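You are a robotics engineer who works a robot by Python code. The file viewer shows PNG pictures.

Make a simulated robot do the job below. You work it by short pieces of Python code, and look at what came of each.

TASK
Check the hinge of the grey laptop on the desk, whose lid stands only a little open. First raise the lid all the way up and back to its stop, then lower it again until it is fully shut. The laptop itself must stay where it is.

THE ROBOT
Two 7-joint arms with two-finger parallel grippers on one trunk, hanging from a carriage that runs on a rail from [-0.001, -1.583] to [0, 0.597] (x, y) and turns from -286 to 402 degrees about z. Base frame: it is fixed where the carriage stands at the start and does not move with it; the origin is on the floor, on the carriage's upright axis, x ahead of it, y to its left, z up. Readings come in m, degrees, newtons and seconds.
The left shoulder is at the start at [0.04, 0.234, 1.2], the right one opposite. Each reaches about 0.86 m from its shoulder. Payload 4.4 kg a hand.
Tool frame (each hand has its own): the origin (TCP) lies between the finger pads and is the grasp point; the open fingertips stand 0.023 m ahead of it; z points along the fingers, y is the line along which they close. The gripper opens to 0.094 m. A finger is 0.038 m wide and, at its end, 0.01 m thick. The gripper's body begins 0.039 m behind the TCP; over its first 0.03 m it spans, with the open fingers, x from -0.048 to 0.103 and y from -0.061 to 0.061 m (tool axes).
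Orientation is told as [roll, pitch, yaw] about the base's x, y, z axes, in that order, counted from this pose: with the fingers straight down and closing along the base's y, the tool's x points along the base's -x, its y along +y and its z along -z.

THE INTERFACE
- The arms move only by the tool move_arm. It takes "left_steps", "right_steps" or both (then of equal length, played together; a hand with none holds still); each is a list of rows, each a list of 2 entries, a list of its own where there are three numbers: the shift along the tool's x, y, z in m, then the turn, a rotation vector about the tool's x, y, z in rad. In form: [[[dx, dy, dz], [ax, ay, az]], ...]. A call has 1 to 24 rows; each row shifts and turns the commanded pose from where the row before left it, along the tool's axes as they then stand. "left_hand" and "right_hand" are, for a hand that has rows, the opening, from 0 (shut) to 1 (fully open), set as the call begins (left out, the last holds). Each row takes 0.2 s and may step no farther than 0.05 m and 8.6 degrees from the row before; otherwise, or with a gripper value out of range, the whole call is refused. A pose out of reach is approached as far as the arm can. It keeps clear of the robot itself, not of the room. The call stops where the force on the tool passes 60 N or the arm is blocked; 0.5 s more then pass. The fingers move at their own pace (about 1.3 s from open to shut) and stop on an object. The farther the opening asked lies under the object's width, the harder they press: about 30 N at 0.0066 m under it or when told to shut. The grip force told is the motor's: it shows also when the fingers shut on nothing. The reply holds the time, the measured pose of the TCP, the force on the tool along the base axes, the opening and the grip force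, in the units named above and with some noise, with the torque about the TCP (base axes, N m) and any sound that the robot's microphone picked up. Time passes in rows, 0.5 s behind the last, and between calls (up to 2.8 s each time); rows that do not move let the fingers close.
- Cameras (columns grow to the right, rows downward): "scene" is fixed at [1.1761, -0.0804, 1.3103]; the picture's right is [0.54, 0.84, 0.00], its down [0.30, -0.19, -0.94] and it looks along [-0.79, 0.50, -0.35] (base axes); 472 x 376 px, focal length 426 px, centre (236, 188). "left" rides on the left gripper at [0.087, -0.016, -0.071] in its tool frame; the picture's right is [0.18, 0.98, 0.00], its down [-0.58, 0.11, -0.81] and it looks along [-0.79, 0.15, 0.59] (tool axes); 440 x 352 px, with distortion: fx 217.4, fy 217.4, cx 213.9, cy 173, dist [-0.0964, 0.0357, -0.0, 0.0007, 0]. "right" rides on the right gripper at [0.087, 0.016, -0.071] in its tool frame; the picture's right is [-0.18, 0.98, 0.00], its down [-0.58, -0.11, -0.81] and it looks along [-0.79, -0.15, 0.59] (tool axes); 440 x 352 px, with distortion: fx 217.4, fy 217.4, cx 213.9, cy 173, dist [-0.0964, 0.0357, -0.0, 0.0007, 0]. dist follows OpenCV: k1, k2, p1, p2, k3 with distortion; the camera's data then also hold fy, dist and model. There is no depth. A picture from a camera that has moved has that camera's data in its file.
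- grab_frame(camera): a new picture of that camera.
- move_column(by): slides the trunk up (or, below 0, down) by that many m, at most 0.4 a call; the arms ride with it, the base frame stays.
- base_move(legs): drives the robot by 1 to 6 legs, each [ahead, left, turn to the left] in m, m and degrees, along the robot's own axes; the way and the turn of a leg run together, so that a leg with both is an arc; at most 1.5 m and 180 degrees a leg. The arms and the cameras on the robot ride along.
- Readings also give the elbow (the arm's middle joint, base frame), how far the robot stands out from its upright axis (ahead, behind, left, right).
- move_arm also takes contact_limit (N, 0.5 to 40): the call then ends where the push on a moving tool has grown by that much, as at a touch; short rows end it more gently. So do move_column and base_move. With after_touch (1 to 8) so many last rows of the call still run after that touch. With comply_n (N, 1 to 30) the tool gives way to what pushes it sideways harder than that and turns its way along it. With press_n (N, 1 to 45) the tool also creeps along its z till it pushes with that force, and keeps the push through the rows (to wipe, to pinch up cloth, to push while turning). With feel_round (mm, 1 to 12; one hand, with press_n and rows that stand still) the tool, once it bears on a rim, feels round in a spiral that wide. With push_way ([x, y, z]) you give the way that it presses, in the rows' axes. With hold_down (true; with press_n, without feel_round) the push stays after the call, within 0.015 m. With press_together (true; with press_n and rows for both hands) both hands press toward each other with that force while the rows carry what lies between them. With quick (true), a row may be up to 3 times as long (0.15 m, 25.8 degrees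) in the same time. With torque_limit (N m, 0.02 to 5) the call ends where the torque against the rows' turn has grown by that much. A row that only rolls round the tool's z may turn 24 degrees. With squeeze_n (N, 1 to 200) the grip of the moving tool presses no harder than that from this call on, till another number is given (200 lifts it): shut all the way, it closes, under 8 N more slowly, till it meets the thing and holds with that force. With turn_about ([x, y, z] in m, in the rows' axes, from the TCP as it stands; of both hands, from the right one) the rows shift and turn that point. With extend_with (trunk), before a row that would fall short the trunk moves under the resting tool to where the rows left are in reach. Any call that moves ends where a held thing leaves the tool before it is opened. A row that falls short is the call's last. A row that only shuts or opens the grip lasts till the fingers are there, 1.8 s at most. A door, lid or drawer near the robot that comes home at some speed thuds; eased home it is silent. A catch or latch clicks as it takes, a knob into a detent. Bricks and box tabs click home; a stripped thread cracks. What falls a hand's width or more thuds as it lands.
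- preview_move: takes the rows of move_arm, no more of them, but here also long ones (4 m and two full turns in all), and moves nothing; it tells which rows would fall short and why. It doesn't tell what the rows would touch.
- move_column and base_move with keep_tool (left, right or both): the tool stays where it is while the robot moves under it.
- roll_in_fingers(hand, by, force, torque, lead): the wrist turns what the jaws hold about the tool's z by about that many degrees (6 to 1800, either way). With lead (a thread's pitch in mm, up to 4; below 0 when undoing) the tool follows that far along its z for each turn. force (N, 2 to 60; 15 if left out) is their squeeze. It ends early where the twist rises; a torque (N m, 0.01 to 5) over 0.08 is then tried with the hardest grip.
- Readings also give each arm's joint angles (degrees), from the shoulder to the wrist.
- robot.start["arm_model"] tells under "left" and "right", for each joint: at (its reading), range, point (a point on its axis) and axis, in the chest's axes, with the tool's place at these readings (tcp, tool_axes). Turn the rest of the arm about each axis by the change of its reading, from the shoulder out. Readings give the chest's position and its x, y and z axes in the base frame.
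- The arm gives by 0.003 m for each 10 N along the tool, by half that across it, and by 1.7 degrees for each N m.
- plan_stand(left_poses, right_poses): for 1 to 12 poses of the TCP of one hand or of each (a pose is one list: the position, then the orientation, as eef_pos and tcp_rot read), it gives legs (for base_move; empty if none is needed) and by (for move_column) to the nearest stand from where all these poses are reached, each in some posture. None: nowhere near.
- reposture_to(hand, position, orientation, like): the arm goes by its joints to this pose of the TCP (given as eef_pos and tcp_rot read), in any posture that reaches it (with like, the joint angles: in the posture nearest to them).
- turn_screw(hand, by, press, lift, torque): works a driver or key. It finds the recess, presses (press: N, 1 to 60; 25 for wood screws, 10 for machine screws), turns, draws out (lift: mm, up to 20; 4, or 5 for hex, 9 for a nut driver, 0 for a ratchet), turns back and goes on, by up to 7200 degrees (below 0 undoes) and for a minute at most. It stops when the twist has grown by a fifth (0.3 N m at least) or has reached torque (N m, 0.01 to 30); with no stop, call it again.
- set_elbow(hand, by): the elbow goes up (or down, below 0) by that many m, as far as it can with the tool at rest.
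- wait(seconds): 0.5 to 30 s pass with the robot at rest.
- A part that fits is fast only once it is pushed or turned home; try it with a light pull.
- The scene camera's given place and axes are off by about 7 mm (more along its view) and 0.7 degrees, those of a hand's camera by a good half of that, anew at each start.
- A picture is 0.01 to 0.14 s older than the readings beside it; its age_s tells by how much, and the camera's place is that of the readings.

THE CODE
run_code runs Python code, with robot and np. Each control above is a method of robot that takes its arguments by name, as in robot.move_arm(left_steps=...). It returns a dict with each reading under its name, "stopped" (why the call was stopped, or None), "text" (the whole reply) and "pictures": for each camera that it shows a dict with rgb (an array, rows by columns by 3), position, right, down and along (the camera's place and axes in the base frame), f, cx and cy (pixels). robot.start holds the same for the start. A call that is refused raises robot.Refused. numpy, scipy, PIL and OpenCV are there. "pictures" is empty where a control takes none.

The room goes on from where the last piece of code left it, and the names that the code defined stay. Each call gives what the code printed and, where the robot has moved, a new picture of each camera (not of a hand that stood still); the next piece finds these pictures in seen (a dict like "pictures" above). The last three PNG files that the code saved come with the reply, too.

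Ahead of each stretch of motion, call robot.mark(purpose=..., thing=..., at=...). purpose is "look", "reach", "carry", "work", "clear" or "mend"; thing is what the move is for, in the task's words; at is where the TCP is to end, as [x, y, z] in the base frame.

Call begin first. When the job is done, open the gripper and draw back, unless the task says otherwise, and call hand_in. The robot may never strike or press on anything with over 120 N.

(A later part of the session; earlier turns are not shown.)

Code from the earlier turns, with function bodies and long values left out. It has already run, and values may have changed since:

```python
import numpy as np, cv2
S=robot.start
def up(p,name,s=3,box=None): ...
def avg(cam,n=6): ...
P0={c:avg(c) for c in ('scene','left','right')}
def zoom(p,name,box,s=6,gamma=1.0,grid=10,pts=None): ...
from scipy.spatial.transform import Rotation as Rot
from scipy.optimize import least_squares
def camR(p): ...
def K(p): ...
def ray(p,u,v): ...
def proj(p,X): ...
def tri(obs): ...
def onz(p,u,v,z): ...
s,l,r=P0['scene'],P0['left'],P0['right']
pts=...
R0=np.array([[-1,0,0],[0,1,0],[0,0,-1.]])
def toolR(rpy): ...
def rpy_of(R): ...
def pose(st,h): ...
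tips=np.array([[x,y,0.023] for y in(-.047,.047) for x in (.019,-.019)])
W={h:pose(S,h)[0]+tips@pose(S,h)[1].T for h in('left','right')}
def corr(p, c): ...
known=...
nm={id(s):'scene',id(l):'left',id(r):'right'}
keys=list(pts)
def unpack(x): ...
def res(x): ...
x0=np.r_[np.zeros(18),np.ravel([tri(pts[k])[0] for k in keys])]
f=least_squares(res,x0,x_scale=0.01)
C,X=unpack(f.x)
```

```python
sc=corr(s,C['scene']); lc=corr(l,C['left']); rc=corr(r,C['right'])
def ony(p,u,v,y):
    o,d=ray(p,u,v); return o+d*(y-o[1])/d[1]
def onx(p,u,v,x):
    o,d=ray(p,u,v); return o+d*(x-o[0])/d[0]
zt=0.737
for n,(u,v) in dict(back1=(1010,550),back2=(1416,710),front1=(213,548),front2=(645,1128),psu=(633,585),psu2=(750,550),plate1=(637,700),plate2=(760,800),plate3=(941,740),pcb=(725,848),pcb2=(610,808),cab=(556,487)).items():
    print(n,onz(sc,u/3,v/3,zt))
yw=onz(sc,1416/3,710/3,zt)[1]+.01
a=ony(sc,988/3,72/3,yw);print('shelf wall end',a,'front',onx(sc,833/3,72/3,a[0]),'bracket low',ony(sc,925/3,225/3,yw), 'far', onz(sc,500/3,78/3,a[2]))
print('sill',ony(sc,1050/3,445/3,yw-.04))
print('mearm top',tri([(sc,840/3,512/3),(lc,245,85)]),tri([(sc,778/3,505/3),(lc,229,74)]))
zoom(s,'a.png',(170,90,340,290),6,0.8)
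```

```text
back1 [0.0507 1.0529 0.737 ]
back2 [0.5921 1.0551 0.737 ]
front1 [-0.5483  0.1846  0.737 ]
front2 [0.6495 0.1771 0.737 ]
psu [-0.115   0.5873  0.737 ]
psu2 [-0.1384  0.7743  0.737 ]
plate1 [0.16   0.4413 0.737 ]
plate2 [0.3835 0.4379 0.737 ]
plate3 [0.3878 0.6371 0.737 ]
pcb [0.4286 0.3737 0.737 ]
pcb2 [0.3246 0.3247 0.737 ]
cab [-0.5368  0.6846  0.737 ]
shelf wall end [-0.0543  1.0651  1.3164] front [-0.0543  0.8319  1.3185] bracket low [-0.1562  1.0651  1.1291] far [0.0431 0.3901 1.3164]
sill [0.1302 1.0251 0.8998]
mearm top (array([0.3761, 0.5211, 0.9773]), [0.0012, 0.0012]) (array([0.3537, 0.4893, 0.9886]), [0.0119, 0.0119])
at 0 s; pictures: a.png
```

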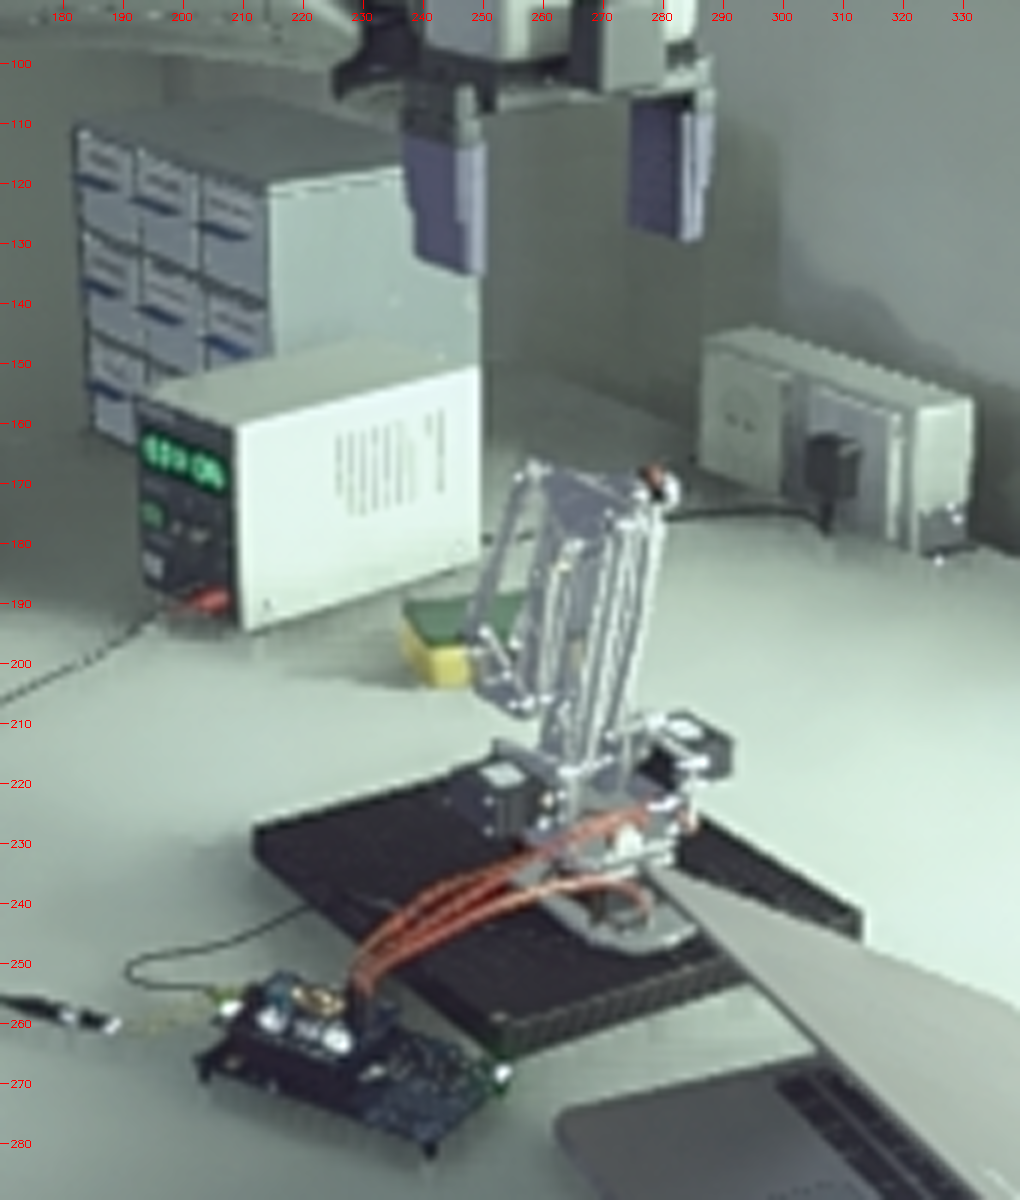

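```python
AM=S['arm_model']
def fk(h,q):
    m=AM[h]; R=np.eye(3); t=np.zeros(3); P=[]
    for i in range(7):
        p=np.array(m['point'][i]); a=np.array(m['axis'][i]); a=a/np.linalg.norm(a)
        P.append(R@p+t)
        Ri=Rot.from_rotvec(a*np.radians(q[i]-m['at'][i])).as_matrix()
        t=R@(p-Ri@p)+t; R=R@Ri
    return R@np.array(m['tcp'])+t, R@np.array(m['tool_axes']).T, np.array(P)
yaw=np.radians(-11.0)
U=np.array([np.cos(yaw),np.sin(yaw),0]); B=np.array([-np.sin(yaw),np.cos(yaw),0]); Z=np.array([0,0,1.])
H=np.array([0.633,0.595,0.751])
def rad(th): th=np.radians(th); return -B*np.cos(th)+Z*np.sin(th)
def tang(th): th=np.radians(th); return B*np.sin(th)+Z*np.cos(th)
def Rphi(ph): return np.array([-U,tang(ph),-rad(ph)]).T
print(np.linalg.det(Rphi(50)),rpy_of(Rphi(50)),rpy_of(Rphi(110)))
path=[(H+.26*rad(38),Rphi(50)),(H+.205*rad(36),Rphi(50)),(H+.205*rad(65),Rphi(70)),(H+.205*rad(100),Rphi(92)),(H+.205*rad(140),Rphi(118)),(H+.205*rad(155),Rphi(130)),(H+.225*rad(50),Rphi(92)),(H+.24*rad(7),Rphi(90))]
pl=robot.plan_stand(left_poses=[list(map(float,np.r_[p,rpy_of(R)])) for p,R in path]); print(pl['text'])
def segd(a,b,p):
    t=np.clip((p-a)@(b-a)/((b-a)@(b-a)),0,1); return np.linalg.norm(a+t*(b-a)-p)
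OB=[np.array([.376,.521,.985]),np.array([.35,.475,.985])]
def ik(h,p,R,q0,ch,Rc,ez=None,w=1e-4):
    lo,hi=np.array(AM[h]['range']).T
    def f(q):
        t,Rq,P=fk(h,q)
        e=[ch+Rc@t-p,0.2*Rot.from_matrix((Rc@Rq).T@R).as_rotvec(),w*np.radians(q-q0)*10]
        if ez is not None: e.append([0.05*((ch+Rc@P[3])[2]-ez)])
        return np.concatenate(e)
    o=least_squares(f,np.clip(q0,lo+.1,hi-.1),bounds=(lo,hi),xtol=1e-10,ftol=1e-12,gtol=1e-14,max_nfev=60); P=ch+fk(h,o.x)[2]@Rc.T
    return o.x,np.linalg.norm(o.fun[:6]),P
def test(y0,hd,dz,ez):
    ch=np.array([0,y0,1.2+dz]); Rc=Rot.from_euler('z',hd,degrees=True).as_matrix(); q=np.array(AM['left']['at'])
    print('stand',y0,hd,dz,ez)
    for i,(p,R) in enumerate(path):
        q,e,P=ik('left',p,R,q,ch,Rc,ez if i==0 else None)
        print(' ',q.round(0),round(e,4),'elbow',P[3].round(2),'clr',round(min(min(segd(P[1],P[3],o),segd(P[3],P[5],o)) for o in OB),3))
test(.36,-20,.08,None);test(.36,-20,.08,1.22);test(.36,-30,0,1.22);test(.36,-30,.12,None)
```

```text
1.0 [ 40.   0. -11.] [-20.   0. -11.]
legs: [[0.0002, 0.4501, 0.0], [0.0, 0.0, -30.0]]
by: -0.2
stand 0.36 -20 0.08 None
  [  59.   25.  -81.   77.   44. -115.   58.] 0.0 elbow [0.45 0.59 1.1 ] clr 0.144
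  [  57.   28.  -82.   75.   42. -109.   57.] 0.0 elbow [0.44 0.61 1.09] clr 0.132
  [  56.   47.  -71.   91.   55. -100.   50.] 0.0 elbow [0.43 0.72 1.13] clr 0.201
  [ 50.  64. -60.  87.  75. -81.  28.] 0.0 elbow [0.37 0.82 1.17] clr 0.288
  [ 39.  58. -45.  47. 101. -80. -16.] 0.0 elbow [0.37 0.8  1.13] clr 0.295
  [ 49.  46. -51.  10. 110. -87. -41.] 0.0169 elbow [0.41 0.73 1.11] clr 0.24
  [ 46.  44. -55.  91.  61. -90.  46.] 0.0 elbow [0.41 0.72 1.09] clr 0.178
  [ 43.  26. -63.  69.  50. -77.  46.] 0.0 elbow [0.4  0.61 1.03] clr 0.078
stand 0.36 -20 0.08 1.22
  [  81.   22. -118.   77.   74.  -95.   71.] 0.0 elbow [0.49 0.55 1.21] clr 0.225
  [  78.   24. -121.   75.   71.  -90.   69.] 0.0 elbow [0.48 0.57 1.19] clr 0.2
  [  85.   46. -114.   91.   74.  -79.   60.] 0.0 elbow [0.46 0.71 1.24] clr 0.24
  [  83.   65. -108.   87.   90.  -65.   31.] 0.0 elbow [0.4  0.81 1.25] clr 0.306
  [ 59.  63. -88.  47. 128. -69. -21.] 0.0 elbow [0.39 0.81 1.18] clr 0.315
  [ 53.  47. -87.  10. 143. -84. -43.] 0.0169 elbow [0.41 0.73 1.11] clr 0.24
  [ 74.  48. -98.  91.  80. -69.  54.] 0.0001 elbow [0.45 0.72 1.2 ] clr 0.227
  [  62.   28. -101.   69.   74.  -59.   56.] 0.0 elbow [0.45 0.6  1.12] clr 0.142
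stand 0.36 -30 0 1.22
  [  95.   37. -126.   95.   82.  -96.   78.] 0.0 elbow [0.53 0.56 1.21] clr 0.224
  [  92.   40. -128.   95.   78.  -92.   77.] 0.0 elbow [0.53 0.59 1.19] clr 0.216
  [ 102.   63. -124.  105.   79.  -84.   63.] 0.0 elbow [0.48 0.73 1.22] clr 0.24
  [ 105.   84. -120.   99.   91.  -74.   32.] 0.0 elbow [0.39 0.83 1.2 ] clr 0.284
  [  88.   85. -121.   66.  136.  -65.  -18.] 0.0 elbow [0.39 0.83 1.18] clr 0.28
  [  66.   74. -115.   42.  163.  -77.  -40.] 0.0 elbow [0.42 0.79 1.14] clr 0.25
  [  90.   66. -109.  105.   86.  -70.   59.] 0.0 elbow [0.47 0.74 1.19] clr 0.232
  [  75.   46. -111.   91.   77.  -59.   69.] 0.0 elbow [0.51 0.63 1.12] clr 0.175
stand 0.36 -30 0.12 None
  [  48.   36.  -70.   83.   39. -115.   60.] 0.0 elbow [0.46 0.59 1.11] clr 0.155
  [  45.   38.  -71.   80.   37. -108.   59.] 0.0 elbow [0.45 0.61 1.1 ] clr 0.143
  [ 41.  58. -60.  96.  52. -95.  53.] 0.0 elbow [0.44 0.73 1.16] clr 0.214
  [ 32.  76. -53.  90.  79. -69.  30.] 0.0 elbow [0.4  0.82 1.23] clr 0.304
  [ 18.  66. -35.  48. 111. -72. -21.] 0.0 elbow [0.39 0.8  1.17] clr 0.311
  [ 34.  54. -41.  10. 116. -84. -46.] 0.0194 elbow [0.43 0.72 1.13] clr 0.246
  [ 31.  54. -45.  95.  60. -84.  48.] 0.0 elbow [0.42 0.72 1.13] clr 0.196
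  [ 32.  34. -54.  72.  48. -74.  48.] 0.0 elbow [0.41 0.61 1.05] clr 0.092
at 0 s; pictures: scene
```

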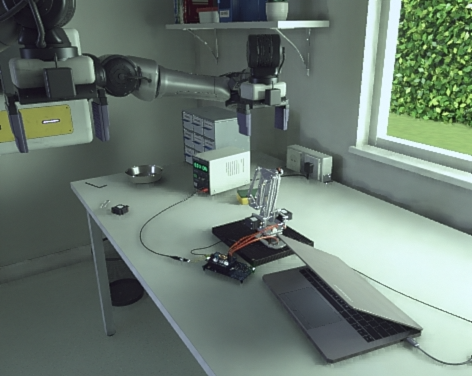

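```python
robot.mark(purpose='reach',thing='lid of the grey laptop',at=[0.547,0.638,1.10])
o=robot.base_move(legs=[[-0.102,0.381,-30]])
print(o['text']); st=o
```

```text
time_s: 2.8
left_eef_pos: [0.5523, 0.6358, 1.1009]
left_tcp_rot: [-0.1, -0.1, -31.3]
left_ft_force: [-0.6, 0.3, 0.1]
left_wrist_torque: [-0.01, 0.03, 0.0]
left_gripper_width: 0.0938
left_finger_force: 0.0
left_joint angles: [2.1, 77.7, 18.3, 120.3, 89.3, -113.8, 28.5]
left_elbow: [0.3732, 0.88, 1.1298]
right_eef_pos: [0.4782, 0.1168, 1.1871]
right_tcp_rot: [0.1, 0.1, -31.4]
right_ft_force: [-0.9, 0.7, 0.4]
right_wrist_torque: [-0.03, 0.03, -0.04]
right_gripper_width: 0.094
right_finger_force: 0.2
right_joint angles: [90.1, 7.6, -64.1, 76.4, 83.6, -115.2, 67.5]
right_elbow: [0.2191, -0.0331, 1.2191]
trunk travel left (down, up): [-0.337, 0.433]
robot x, y, heading: [-0.0037, 0.4007, -31.8]
stands out: [0.608, 0.094, 0.678, 0.335]
chest position: [-0.0, 0.4024, 1.2013]
chest axes: [[0.8538, -0.5205, -0.0003], [0.5205, 0.8538, 0.0003], [0.0001, -0.0004, 1.0]]
at 3 s; pictures: scene, right, left
```

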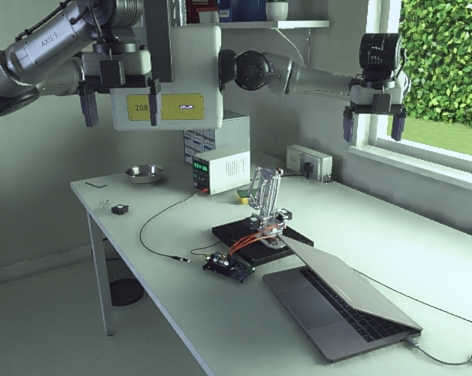

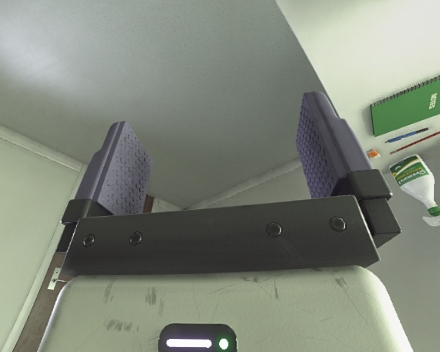

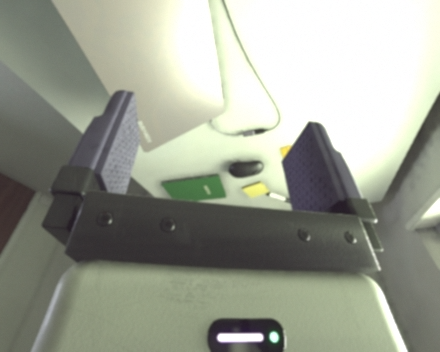

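```python
P1={c:avg(c) for c in ('scene','left','right')}; S1=st
W1={h:pose(S1,h)[0]+tips@pose(S1,h)[1].T for h in('left','right')}
s1,l1,r1=P1['scene'],P1['left'],P1['right']
print(proj(sc,W1['left']),proj(sc,W1['right']))
zoom(s1,'a.png',(330,90,420,160),12,0.7,pts=proj(sc,W1['left']))
zoom(s1,'b.png',(70,70,180,140),10,0.7,pts=proj(sc,W1['right']))
zoom(l1,'c.png',(40,0,300,180),5,2.0,pts=proj(corr(l1,C['left']),X))
print(dict(zip(keys,proj(corr(l1,C['left']),X))))
```

```text
[[347.8706 137.119 ]
 [352.3934 141.3671]
 [390.0116 136.4783]
 [396.1747 140.6996]] [[ 99.4378 121.6532]
 [ 92.559  126.5719]
 [154.7661 120.6496]
 [150.7458 125.5158]]
{'base FL': array([ 54.2506, -34.2548]), 'base FR': array([140.2636, 120.9209]), 'lid FL': array([ 39.0696, -19.6999]), 'lid FR': array([146.1847, 151.818 ]), 'lid HL': array([192.787 , -67.2611]), 'kb FL': array([116.3675, -34.0249]), 'kb FR': array([173.4693, 111.1974]), 'led': array([ 25.8767, -73.8992]), 'logo a': array([138.0344, 119.1122]), 'logo b': array([149.4775, 141.6404])}
at 3 s; pictures: a.png, b.png, c.png
```

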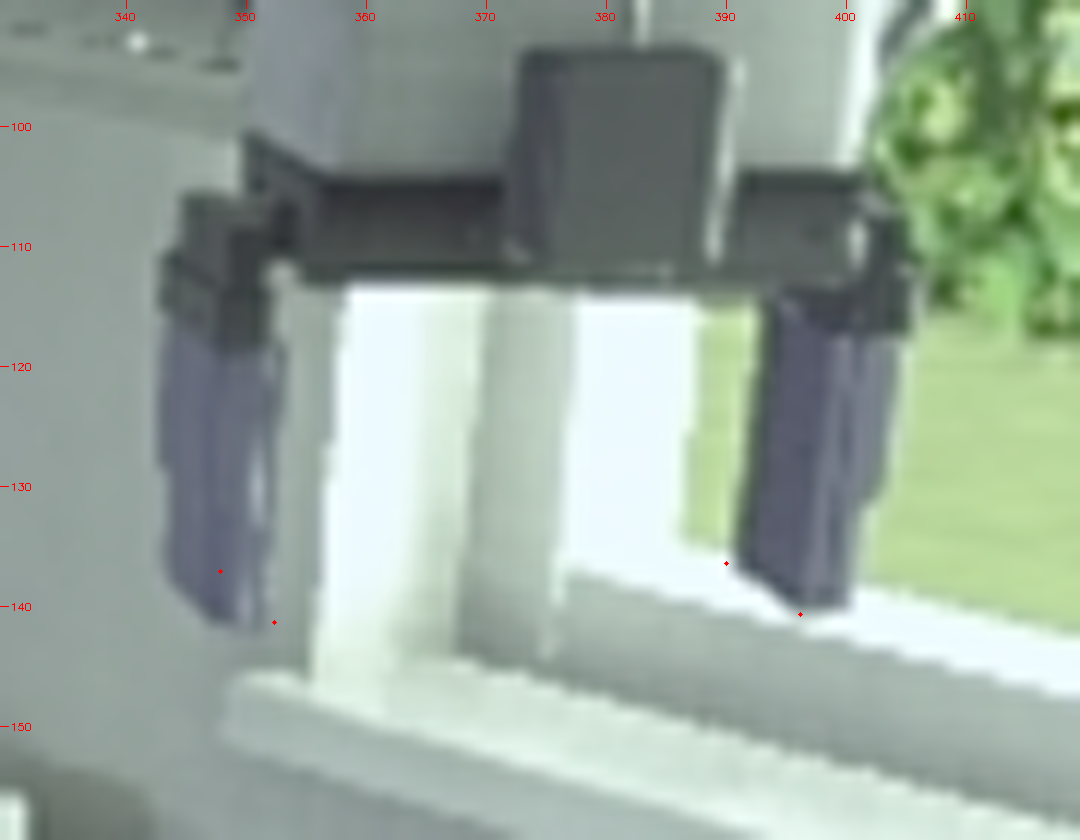

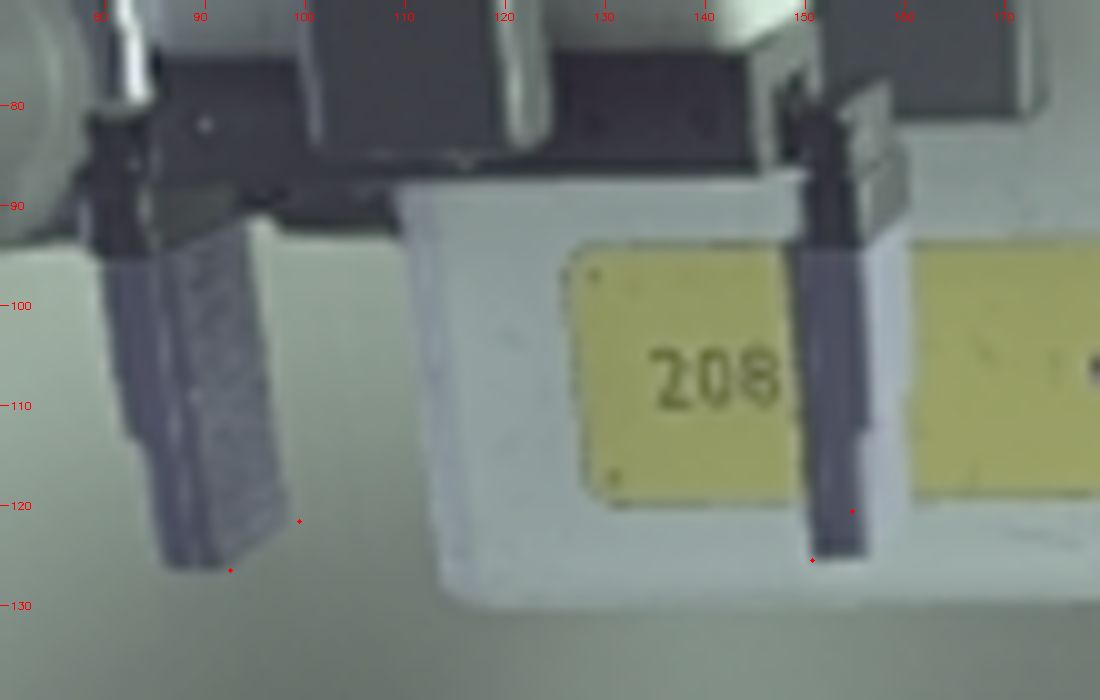

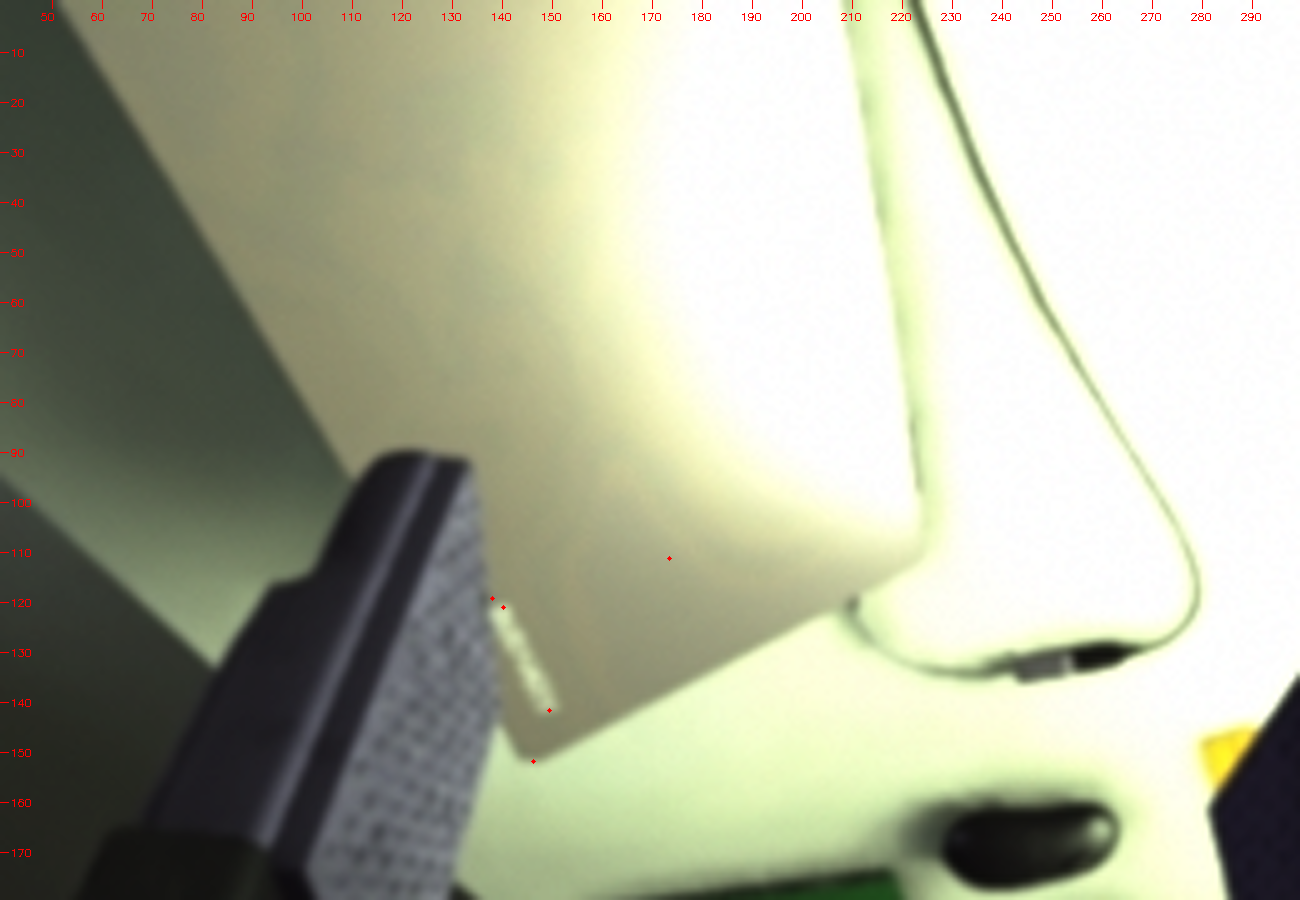

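```python
l1c=corr(l1,C['left'])
print(tri([(sc,423,328.5),(l1c,225,111)]), tri([(sc,353,307),(l1c,145.5,153.5),(lc,152.5,179.5)]))
# parametric model: hinge centre(3), yaw, width, depth, angle ; lid outer face offset .005
def frame(m):
    y=np.radians(m[3]); return m[:3],np.array([np.cos(y),np.sin(y),0]),np.array([-np.sin(y),np.cos(y),0])
def lidpts(m,th,off=.005):
    Hh,Uu,Bb=frame(m); t=np.radians(th); rr=-Bb*np.cos(t)+Z*np.sin(t); tt=Bb*np.sin(t)+Z*np.cos(t)
    return np.array([Hh+a*m[4]/2*Uu+b*m[5]*rr+off*tt for a,b in((-1,1),(1,1),(1,0),(-1,0))])
obsm=[(sc,'b',0,(260.8,275)),(lc,'b',0,(171.5,43)),(sc,'b',1,(329.5,360)),(lc,'b',1,(146.5,145.5)),(rc,'b',1,(385.5,42.8)),
(sc,'l',0,(276.5,233)),(lc,'l',0,(183,79)),(sc,'l',1,(353,307)),(lc,'l',1,(152.5,179.5)),(l1c,'l',1,(145.5,153.5)),
(sc,'l',2,(423,328.5)),(l1c,'l',2,(225,111)),(sc,'l',3,(337.5,256.5)),(lc,'l',3,(268,82))]
def rm(m):
    m2=m.copy(); 
    return np.concatenate([proj(p,(lidpts(m,0,0) if k=='b' else lidpts(m,m[6])+m[7]*frame(m)[2]+m[8]*Z)[i])[0]-uv for p,k,i,uv in obsm])
f=least_squares(rm,np.r_[H,-11,.3,.21,30,0,0]); M=f.x; print(M,f.fun.round(1))
print('table z (base corner bottom)',[ (z,proj(sc,lidpts(M,0,-z)[1])) for z in (0,.005,.01,.015)])
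ch=np.array(st['chest position']); Rc=np.array(st['chest axes']).T
q0=np.array(st['left_joint angles'])
print(ch+Rc@fk('left',q0)[0])
test(.4024,-31.4,0,1.2)
```

```text
(array([0.7803, 0.5722, 0.7547]), [0.0019, 0.0019]) (array([0.7506, 0.3966, 0.8564]), [0.0007, 0.002, 0.0022])
[  0.632    0.5909   0.7501 -10.9272   0.2998   0.2028  30.0679   0.0056
   0.0006] [ 1.1  0.6 -1.1 -0.6  0.9  0.1  0.2  0.7 -0.5  1.  -0.6  0.3  0.5  0.4
 -1.1 -1.3  0.2  0.3  0.  -1.8  0.7  0.2 -1.4  0.  -0.6  0.4  1.2  0.4]
table z (base corner bottom) [(0, array([[330.4039, 360.077 ]])), (0.005, array([[330.2276, 362.2829]])), (0.01, array([[330.0521, 364.4787]])), (0.015, array([[329.8774, 366.6644]]))]
[0.5523 0.6375 1.1008]
stand 0.4024 -31.4 0 1.2
  [  91.   35. -119.   91.   82. -100.   78.] 0.0 elbow [0.53 0.58 1.19] clr 0.218
  [  88.   38. -122.   91.   78.  -96.   77.] 0.0 elbow [0.53 0.6  1.17] clr 0.212
  [  96.   61. -117.  104.   79.  -87.   66.] 0.0 elbow [0.5  0.74 1.21] clr 0.243
  [  98.   83. -113.  101.   90.  -74.   38.] 0.0 elbow [0.41 0.86 1.2 ] clr 0.294
  [  85.   86. -116.   73.  132.  -62.  -11.] 0.0 elbow [0.39 0.87 1.18] clr 0.296
  [  68.   78. -113.   53.  159.  -69.  -35.] 0.0 elbow [0.42 0.84 1.15] clr 0.279
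  [  91.   62. -111.  104.   87.  -69.   63.] 0.0 elbow [0.49 0.75 1.19] clr 0.239
  [  76.   42. -112.   88.   79.  -58.   71.] 0.0 elbow [0.52 0.63 1.12] clr 0.182
at 3 s; pictures: none, as the robot has not moved
```

```python
H=np.array([0.633,0.595,0.751]); L=0.203
def tcp_for(th,ph,ye,ze): R=Rphi(ph); return H+L*rad(th)-R@np.array([0,ye,ze]),R
pp,Rp=tcp_for(30,45,-0.015,0.07)
qp,e,P=ik('left',pp,Rp,q0,ch,Rc,1.19); print(pp,rpy_of(Rp),qp,e,P[3])
for t in np.linspace(0,1,11):
    q=q0+t*(qp-q0); p,R,P=fk('left',q); p=ch+Rc@p; R=Rc@R; P=ch+P@Rc.T
    cam=p+R@[.1,0,-.06]
    print(round(t,1),p,rpy_of(R).round(0),'elb',P[3].round(2),'clr',round(min(min(segd(P[1],P[3],o),segd(P[3],P[5],o),np.linalg.norm(cam-o)) for o in OB),3))
def rows_to(p,R,poses):
    rows=[]
    for p2,R2 in poses:
        rows.append([list(map(float,R.T@(p2-p))),list(map(float,Rot.from_matrix(R.T@R2).as_rotvec()))]); p,R=p2,R2
    return rows
print(robot.preview_move(left_steps=rows_to(*pose(st,'left'),[(pp,Rp)]))['text'])
```

```text
[0.592  0.3843 0.9126] [ 45.   0. -11.] [  89.1365   31.8249 -117.8467   88.5888   80.6579 -105.7572   78.4285] 1.6005445312250003e-05 [0.5305 0.5572 1.1817]
0.0 [0.5523 0.6375 1.1008] [  0.   0. -31.] elb [0.38 0.88 1.13] clr 0.26
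0.1 [0.5572 0.6154 1.0562] [ -4.   5. -27.] elb [0.39 0.86 1.1 ] clr 0.222
0.2 [0.5584 0.5825 1.0154] [ -7.  10. -25.] elb [0.4  0.84 1.08] clr 0.182
0.3 [0.5557 0.5423 0.9803] [ -7.  14. -23.] elb [0.42 0.81 1.06] clr 0.146
0.4 [0.5497 0.4993 0.9515] [ -5.  19. -23.] elb [0.44 0.77 1.05] clr 0.12
0.5 [0.5419 0.4582 0.9288] [ -1.  21. -22.] elb [0.46 0.74 1.05] clr 0.112
0.6 [0.5354 0.4232 0.9115] [  6.  22. -20.] elb [0.48 0.7  1.06] clr 0.123
0.7 [0.5337 0.3973 0.8995] [ 15.  21. -18.] elb [0.5  0.66 1.08] clr 0.13
0.8 [0.5408 0.3823 0.8936] [ 25.  17. -15.] elb [0.52 0.62 1.11] clr 0.144
0.9 [0.5599 0.3782 0.8965] [ 35.  10. -13.] elb [0.53 0.59 1.14] clr 0.161
1.0 [0.592  0.3843 0.9126] [ 45.   0. -11.] elb [0.53 0.56 1.18] clr 0.179
left hand would fall short: row 1 (row 1: joint 1, 2 at its end (1 is at the shoulder); short by 0.07 m and 11.0 degrees; another posture of the arm reaches the last pose; with extend_with the robot looks for a place from which the rows are in reach)
at 3 s; pictures: scene
```

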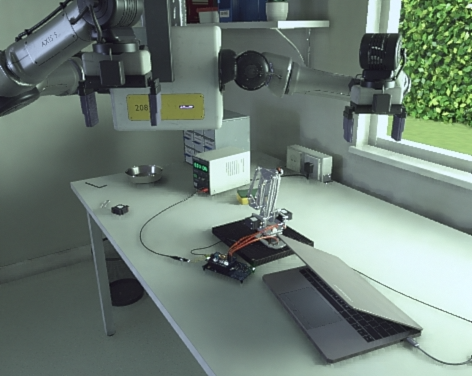

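```python
fing=np.array([[x,y,z] for x in(-.019,.019) for y in(-.058,-.047,.047,.058) for z in(.023,)]+[[x,y,-.04] for x in(-.048,.103) for y in(-.06,.06)])
def liddist(Pw,th=30):
    d=Pw-H; a=d@U; b=d@rad(th); c=d@tang(th)
    return np.sqrt(np.maximum(abs(a)-.15,0)**2+np.maximum(abs(b-L/2)-L/2,0)**2+np.maximum(abs(c-.0025)-.003,0)**2).min()
for ph,ye,ze,ez in[(45,-.015,.07,1.19),(55,-.02,.10,1.21),(55,-.02,.13,1.22),(60,-.02,.15,1.22),(50,-.02,.12,1.24),(50,-.02,.12,1.28)]:
    pp,Rp=tcp_for(30,ph,ye,ze); qp,e,Pe=ik('left',pp,Rp,q0,ch,Rc,ez); a=[];b=[];c=[]
    for t in np.linspace(0,1,21):
        q=q0+t*(qp-q0); p,R,P=fk('left',q); p=ch+Rc@p; R=Rc@R; P=ch+P@Rc.T; F=p+fing@R.T
        a.append(min(min(segd(P[1],P[3],o),segd(P[3],P[5],o),segd(P[4],P[5],o)) for o in OB)); b.append(liddist(F)); c.append(min(np.linalg.norm(p+R@[.103,0,-.06]-o) for o in OB))
    print(ph,ze,pp,qp.round(0),Pe[3].round(2),'arm',round(min(a),3),'lid',round(min(b),3),'cam',round(min(c),3))
```

```text
45 0.07 [0.592  0.3843 0.9126] [  89.   32. -118.   89.   81. -106.   78.] [0.53 0.56 1.18] arm 0.174 lid 0.026 cam 0.11
55 0.1 [0.5916 0.3822 0.9459] [  92.   37. -114.   94.   83. -102.   78.] [0.53 0.59 1.2 ] arm 0.193 lid 0.06 cam 0.12
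55 0.13 [0.5884 0.3653 0.9705] [  94.   36. -112.   94.   85. -104.   78.] [0.53 0.58 1.21] arm 0.192 lid 0.074 cam 0.127
60 0.15 [0.5884 0.3658 0.9924] [  94.   39. -106.   96.   85. -105.   77.] [0.53 0.6  1.21] arm 0.201 lid 0.095 cam 0.136
50 0.12 [0.5877 0.3617 0.9573] [  98.   30. -122.   91.   89. -101.   79.] [0.53 0.55 1.23] arm 0.183 lid 0.055 cam 0.119
50 0.12 [0.5877 0.3617 0.9573] [ 105.   25. -134.   91.   97.  -92.   78.] [0.52 0.52 1.27] arm 0.18 lid 0.049 cam 0.114
at 3 s; pictures: none, as the robot has not moved
```

```python
pp,Rp=tcp_for(30,55,-.02,.10); qp,e,Pe=ik('left',pp,Rp,q0,ch,Rc,1.21)
robot.mark(purpose='reach',thing='lid of the grey laptop',at=list(map(float,pp)))
st=robot.reposture_to(hand='left',position=list(map(float,pp)),orientation=list(map(float,rpy_of(Rp))),like=list(map(float,qp)))
print(st['text'])
```

```text
time_s: 7.1
left_eef_pos: [0.592, 0.3824, 0.9458]
left_tcp_rot: [34.7, 0.0, -11.2]
left_ft_force: [-0.4, -0.2, 0.1]
left_wrist_torque: [0.0, 0.03, 0.03]
left_gripper_width: 0.0938
left_finger_force: 0.1
left_joint angles: [91.3, 37.9, -112.0, 94.7, 81.6, -102.9, 77.5]
left_elbow: [0.5314, 0.5954, 1.2]
right_eef_pos: [0.4784, 0.1167, 1.187]
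right_tcp_rot: [0.1, 0.1, -31.4]
right_ft_force: [0.0, 0.4, -0.2]
right_wrist_torque: [0.01, 0.01, 0.01]
right_gripper_width: 0.094
right_finger_force: 0.0
right_joint angles: [90.0, 7.6, -64.2, 76.5, 83.6, -115.1, 67.5]
right_elbow: [0.2226, -0.0341, 1.2166]
trunk travel left (down, up): [-0.337, 0.433]
robot x, y, heading: [-0.0037, 0.4011, -31.8]
stands out: [0.608, 0.094, 0.522, 0.335]
chest position: [0.0003, 0.4023, 1.2017]
chest axes: [[0.8537, -0.5208, 0.0002], [0.5208, 0.8537, 0.0], [-0.0002, 0.0001, 1.0]]
at 7 s; pictures: scene, left
```

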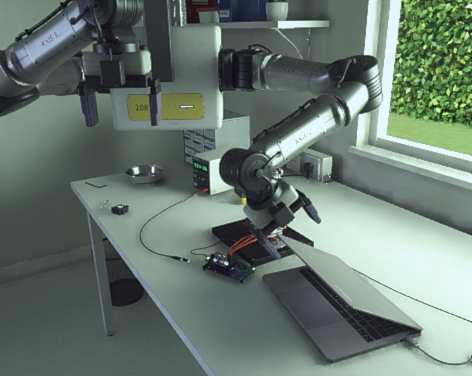

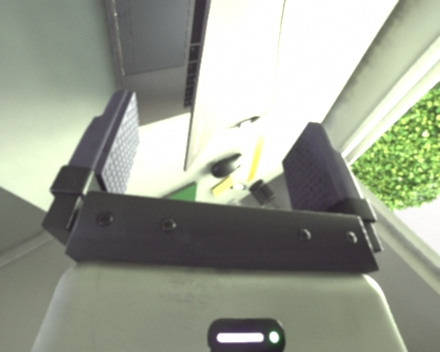

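```python
def outline(th,off=0,n=12):
    c=[H+a*.15*U+b*L*rad(th)+off*tang(th) for a,b in((-1,1),(1,1),(1,0),(-1,0),(-1,1))]
    return np.array([c[i]+(c[i+1]-c[i])*t for i in range(4) for t in np.linspace(0,1,n,endpoint=False)])
def vis(p,Xs):
    c=(Xs-p['position'])@camR(p).T; ok=(c[:,2]>0.02)&(np.hypot(c[:,0],c[:,1])<1.6*c[:,2]); return proj(p,Xs[ok])
def look(th,n=4):
    a=avg('scene',n); b=avg('left',n); Xs=np.r_[outline(0),outline(th,.004)]
    zoom(a,'a.png',(230,130,472,376),5,0.8,pts=vis(corr(a,C['scene']),Xs))
    zoom(b,'b.png',(60,0,380,240),4,1.3,pts=vis(corr(b,C['left']),Xs))
    return corr(a,C['scene']),corr(b,C['left'])
s2,l2=look(30)
w=0.05
def phi_up(th): return 45+(th-30)*(118-45)/(135-30)
def up_pose(th):
    ph=phi_up(th); return tcp_for(th,ph,-w/2+0.023*np.tan(np.radians(max(0,th-ph))),0.0)
ins=[tcp_for(30,45+10*(1-t)**2,-.02+.005*t,.10*(1-t)) for t in np.array([.08,.22,.42,.62,.78,.9,.97,1])]
arc=[up_pose(t) for t in np.arange(35,156,10)]
print(robot.preview_move(left_steps=rows_to(pp,Rp,ins+arc))['text'])
```

```text
every row is in reach
at 7 s; pictures: scene, a.png, b.png
```

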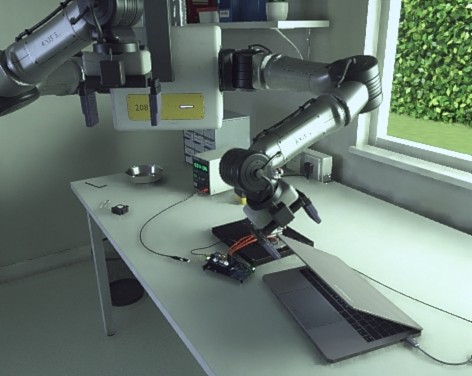

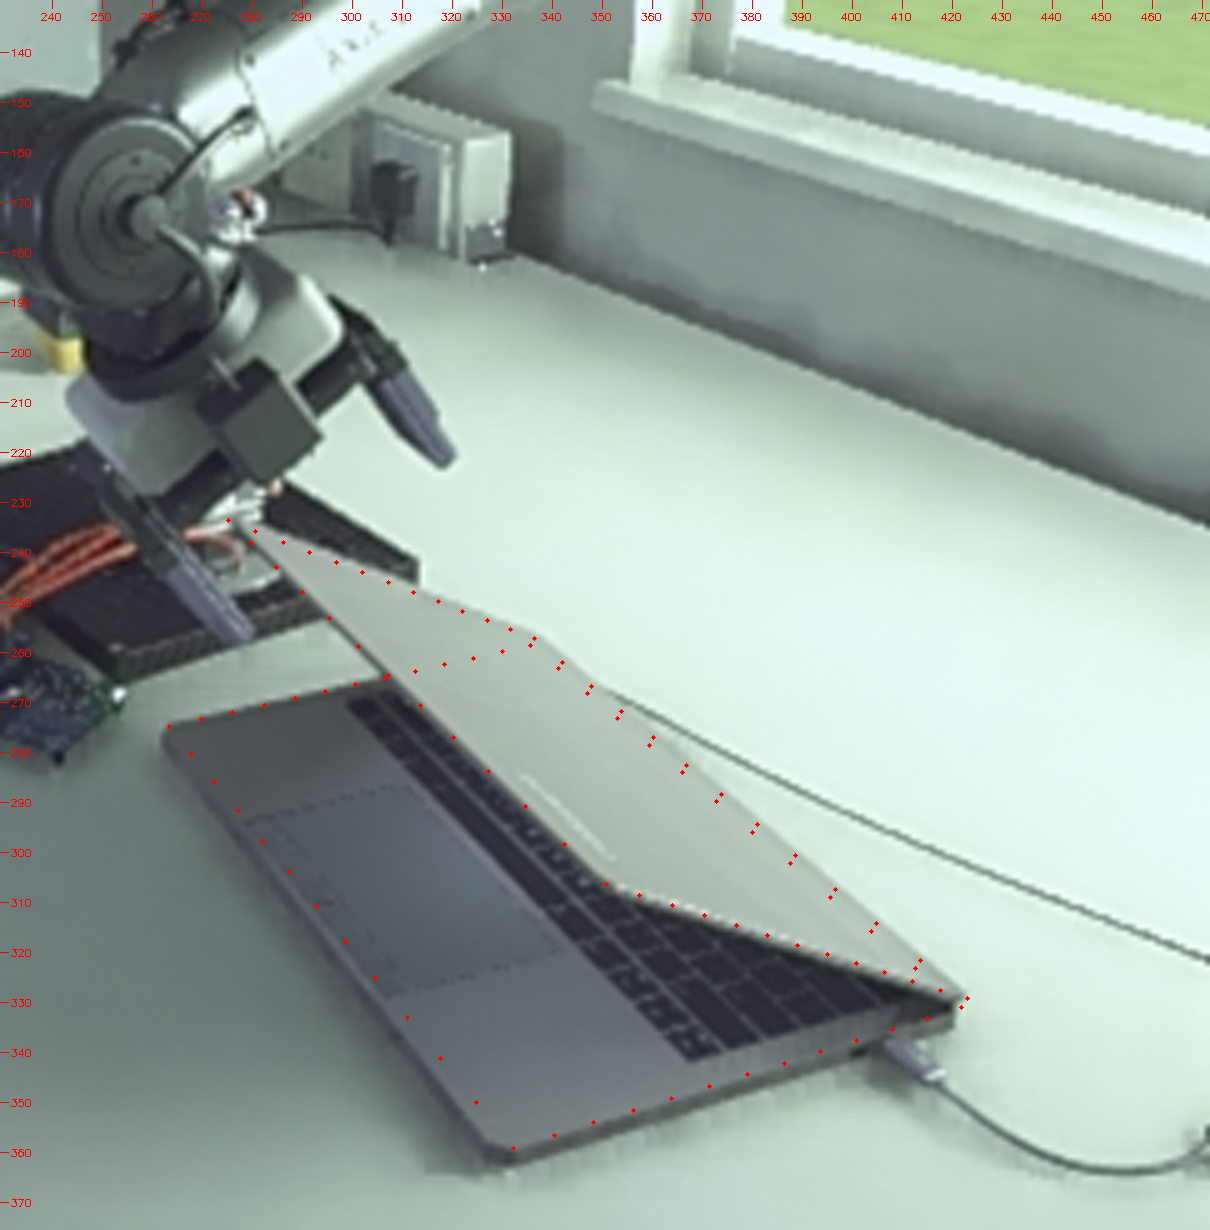

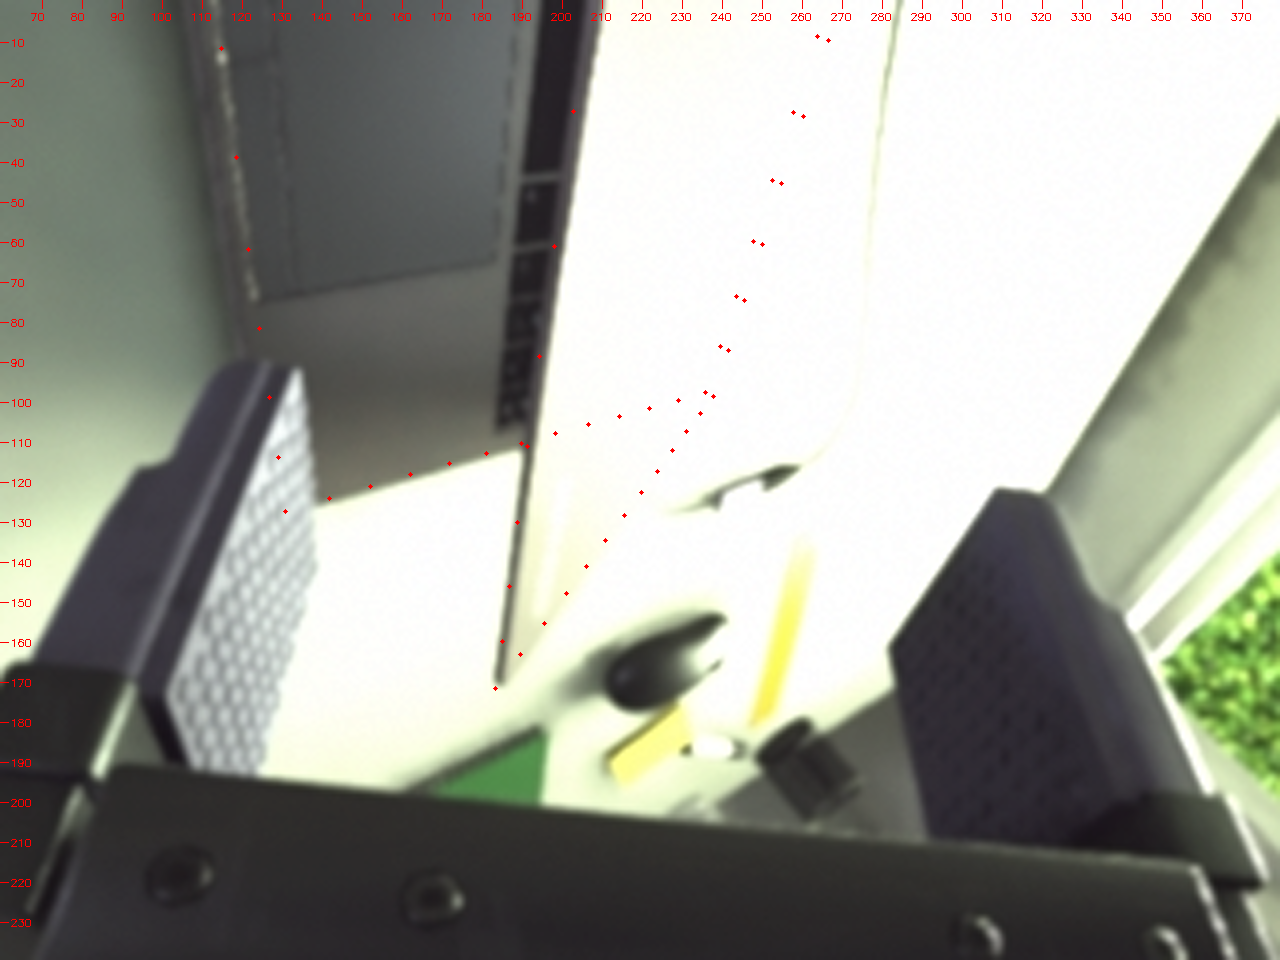

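```python
cmd=[pp,Rp]
def brief(o):
    print('stopped:',o['stopped'])
    for k in('time_s','left_eef_pos','left_tcp_rot','left_ft_force','left_wrist_torque','left_gripper_width','left_joint angles','left_elbow','chest position'): print(' ',k,o[k])
    print('\n'.join(x for x in o['text'].split('\n') if x.split(':')[0] not in S))
def go(poses,**kw):
    global cmd,st
    st=robot.move_arm(left_steps=rows_to(cmd[0],cmd[1],poses),**kw)
    cmd=list(poses[-1]) if not st['stopped'] else list(pose(st,'left'))
    brief(st); print('  aim',poses[-1][0],rpy_of(poses[-1][1]))
ins=[tcp_for(30,45+10*(1-t)**2,-.02+.005*t,.10*(1-t)) for t in np.array([.08,.22,.42,.62,.78,.9,.97,1])]
robot.mark(purpose='reach',thing='lid of the grey laptop',at=list(map(float,ins[-1][0])))
go(ins,left_hand=w/0.094)
if not st['stopped'] and np.linalg.norm(st['left_ft_force'])<2.5 and st['left_elbow'][2]>1.08:
    a=[up_pose(t) for t in (29,30.2,31.4,32.6,33.8,34.5)]; a+=[a[-1]]*2
    robot.mark(purpose='work',thing='lid of the grey laptop',at=list(map(float,a[-1][0])))
    go(a)
s3,l3=look(34.5)
```

```text
stopped: None
  time_s 8.9
  left_eef_pos [0.6029, 0.4329, 0.8632]
  left_tcp_rot [45.0, 0.0, -11.0]
  left_ft_force [0.6, 0.3, -0.3]
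  left_wrist_torque [0.04, 0.03, -0.02]
  left_gripper_width 0.0504
  left_joint angles [84.4, 36.9, -119.3, 88.7, 74.6, -101.0, 77.0]
  left_elbow [0.5312, 0.5911, 1.1541]
  chest position [0.0001, 0.4024, 1.2014]
left joints allow a turn about the tool's z of: [250.0, -100.0]
  aim [0.6015 0.4328 0.8631] [ 45.   0. -11.]
stopped: None
  time_s 10.6
  left_eef_pos [0.6046, 0.4477, 0.8819]
  left_tcp_rot [41.9, 0.1, -11.3]
  left_ft_force [-0.9, -2.7, -1.9]
  left_wrist_torque [-0.03, -0.07, -0.02]
  left_gripper_width 0.0508
  left_joint angles [86.7, 41.3, -118.3, 93.4, 74.5, -100.3, 76.1]
  left_elbow [0.527, 0.6204, 1.1683]
  chest position [0.0012, 0.3998, 1.201]
left_mean force: [-0.22, -3.04, -2.28]
right_mean force: [0.13, -0.14, 0.61]
left joints allow a turn about the tool's z of: [250.0, -100.0]
  aim [0.6046 0.4491 0.8827] [ 41.8714   0.     -11.    ]
at 11 s; pictures: scene, left, a.png, b.png
```

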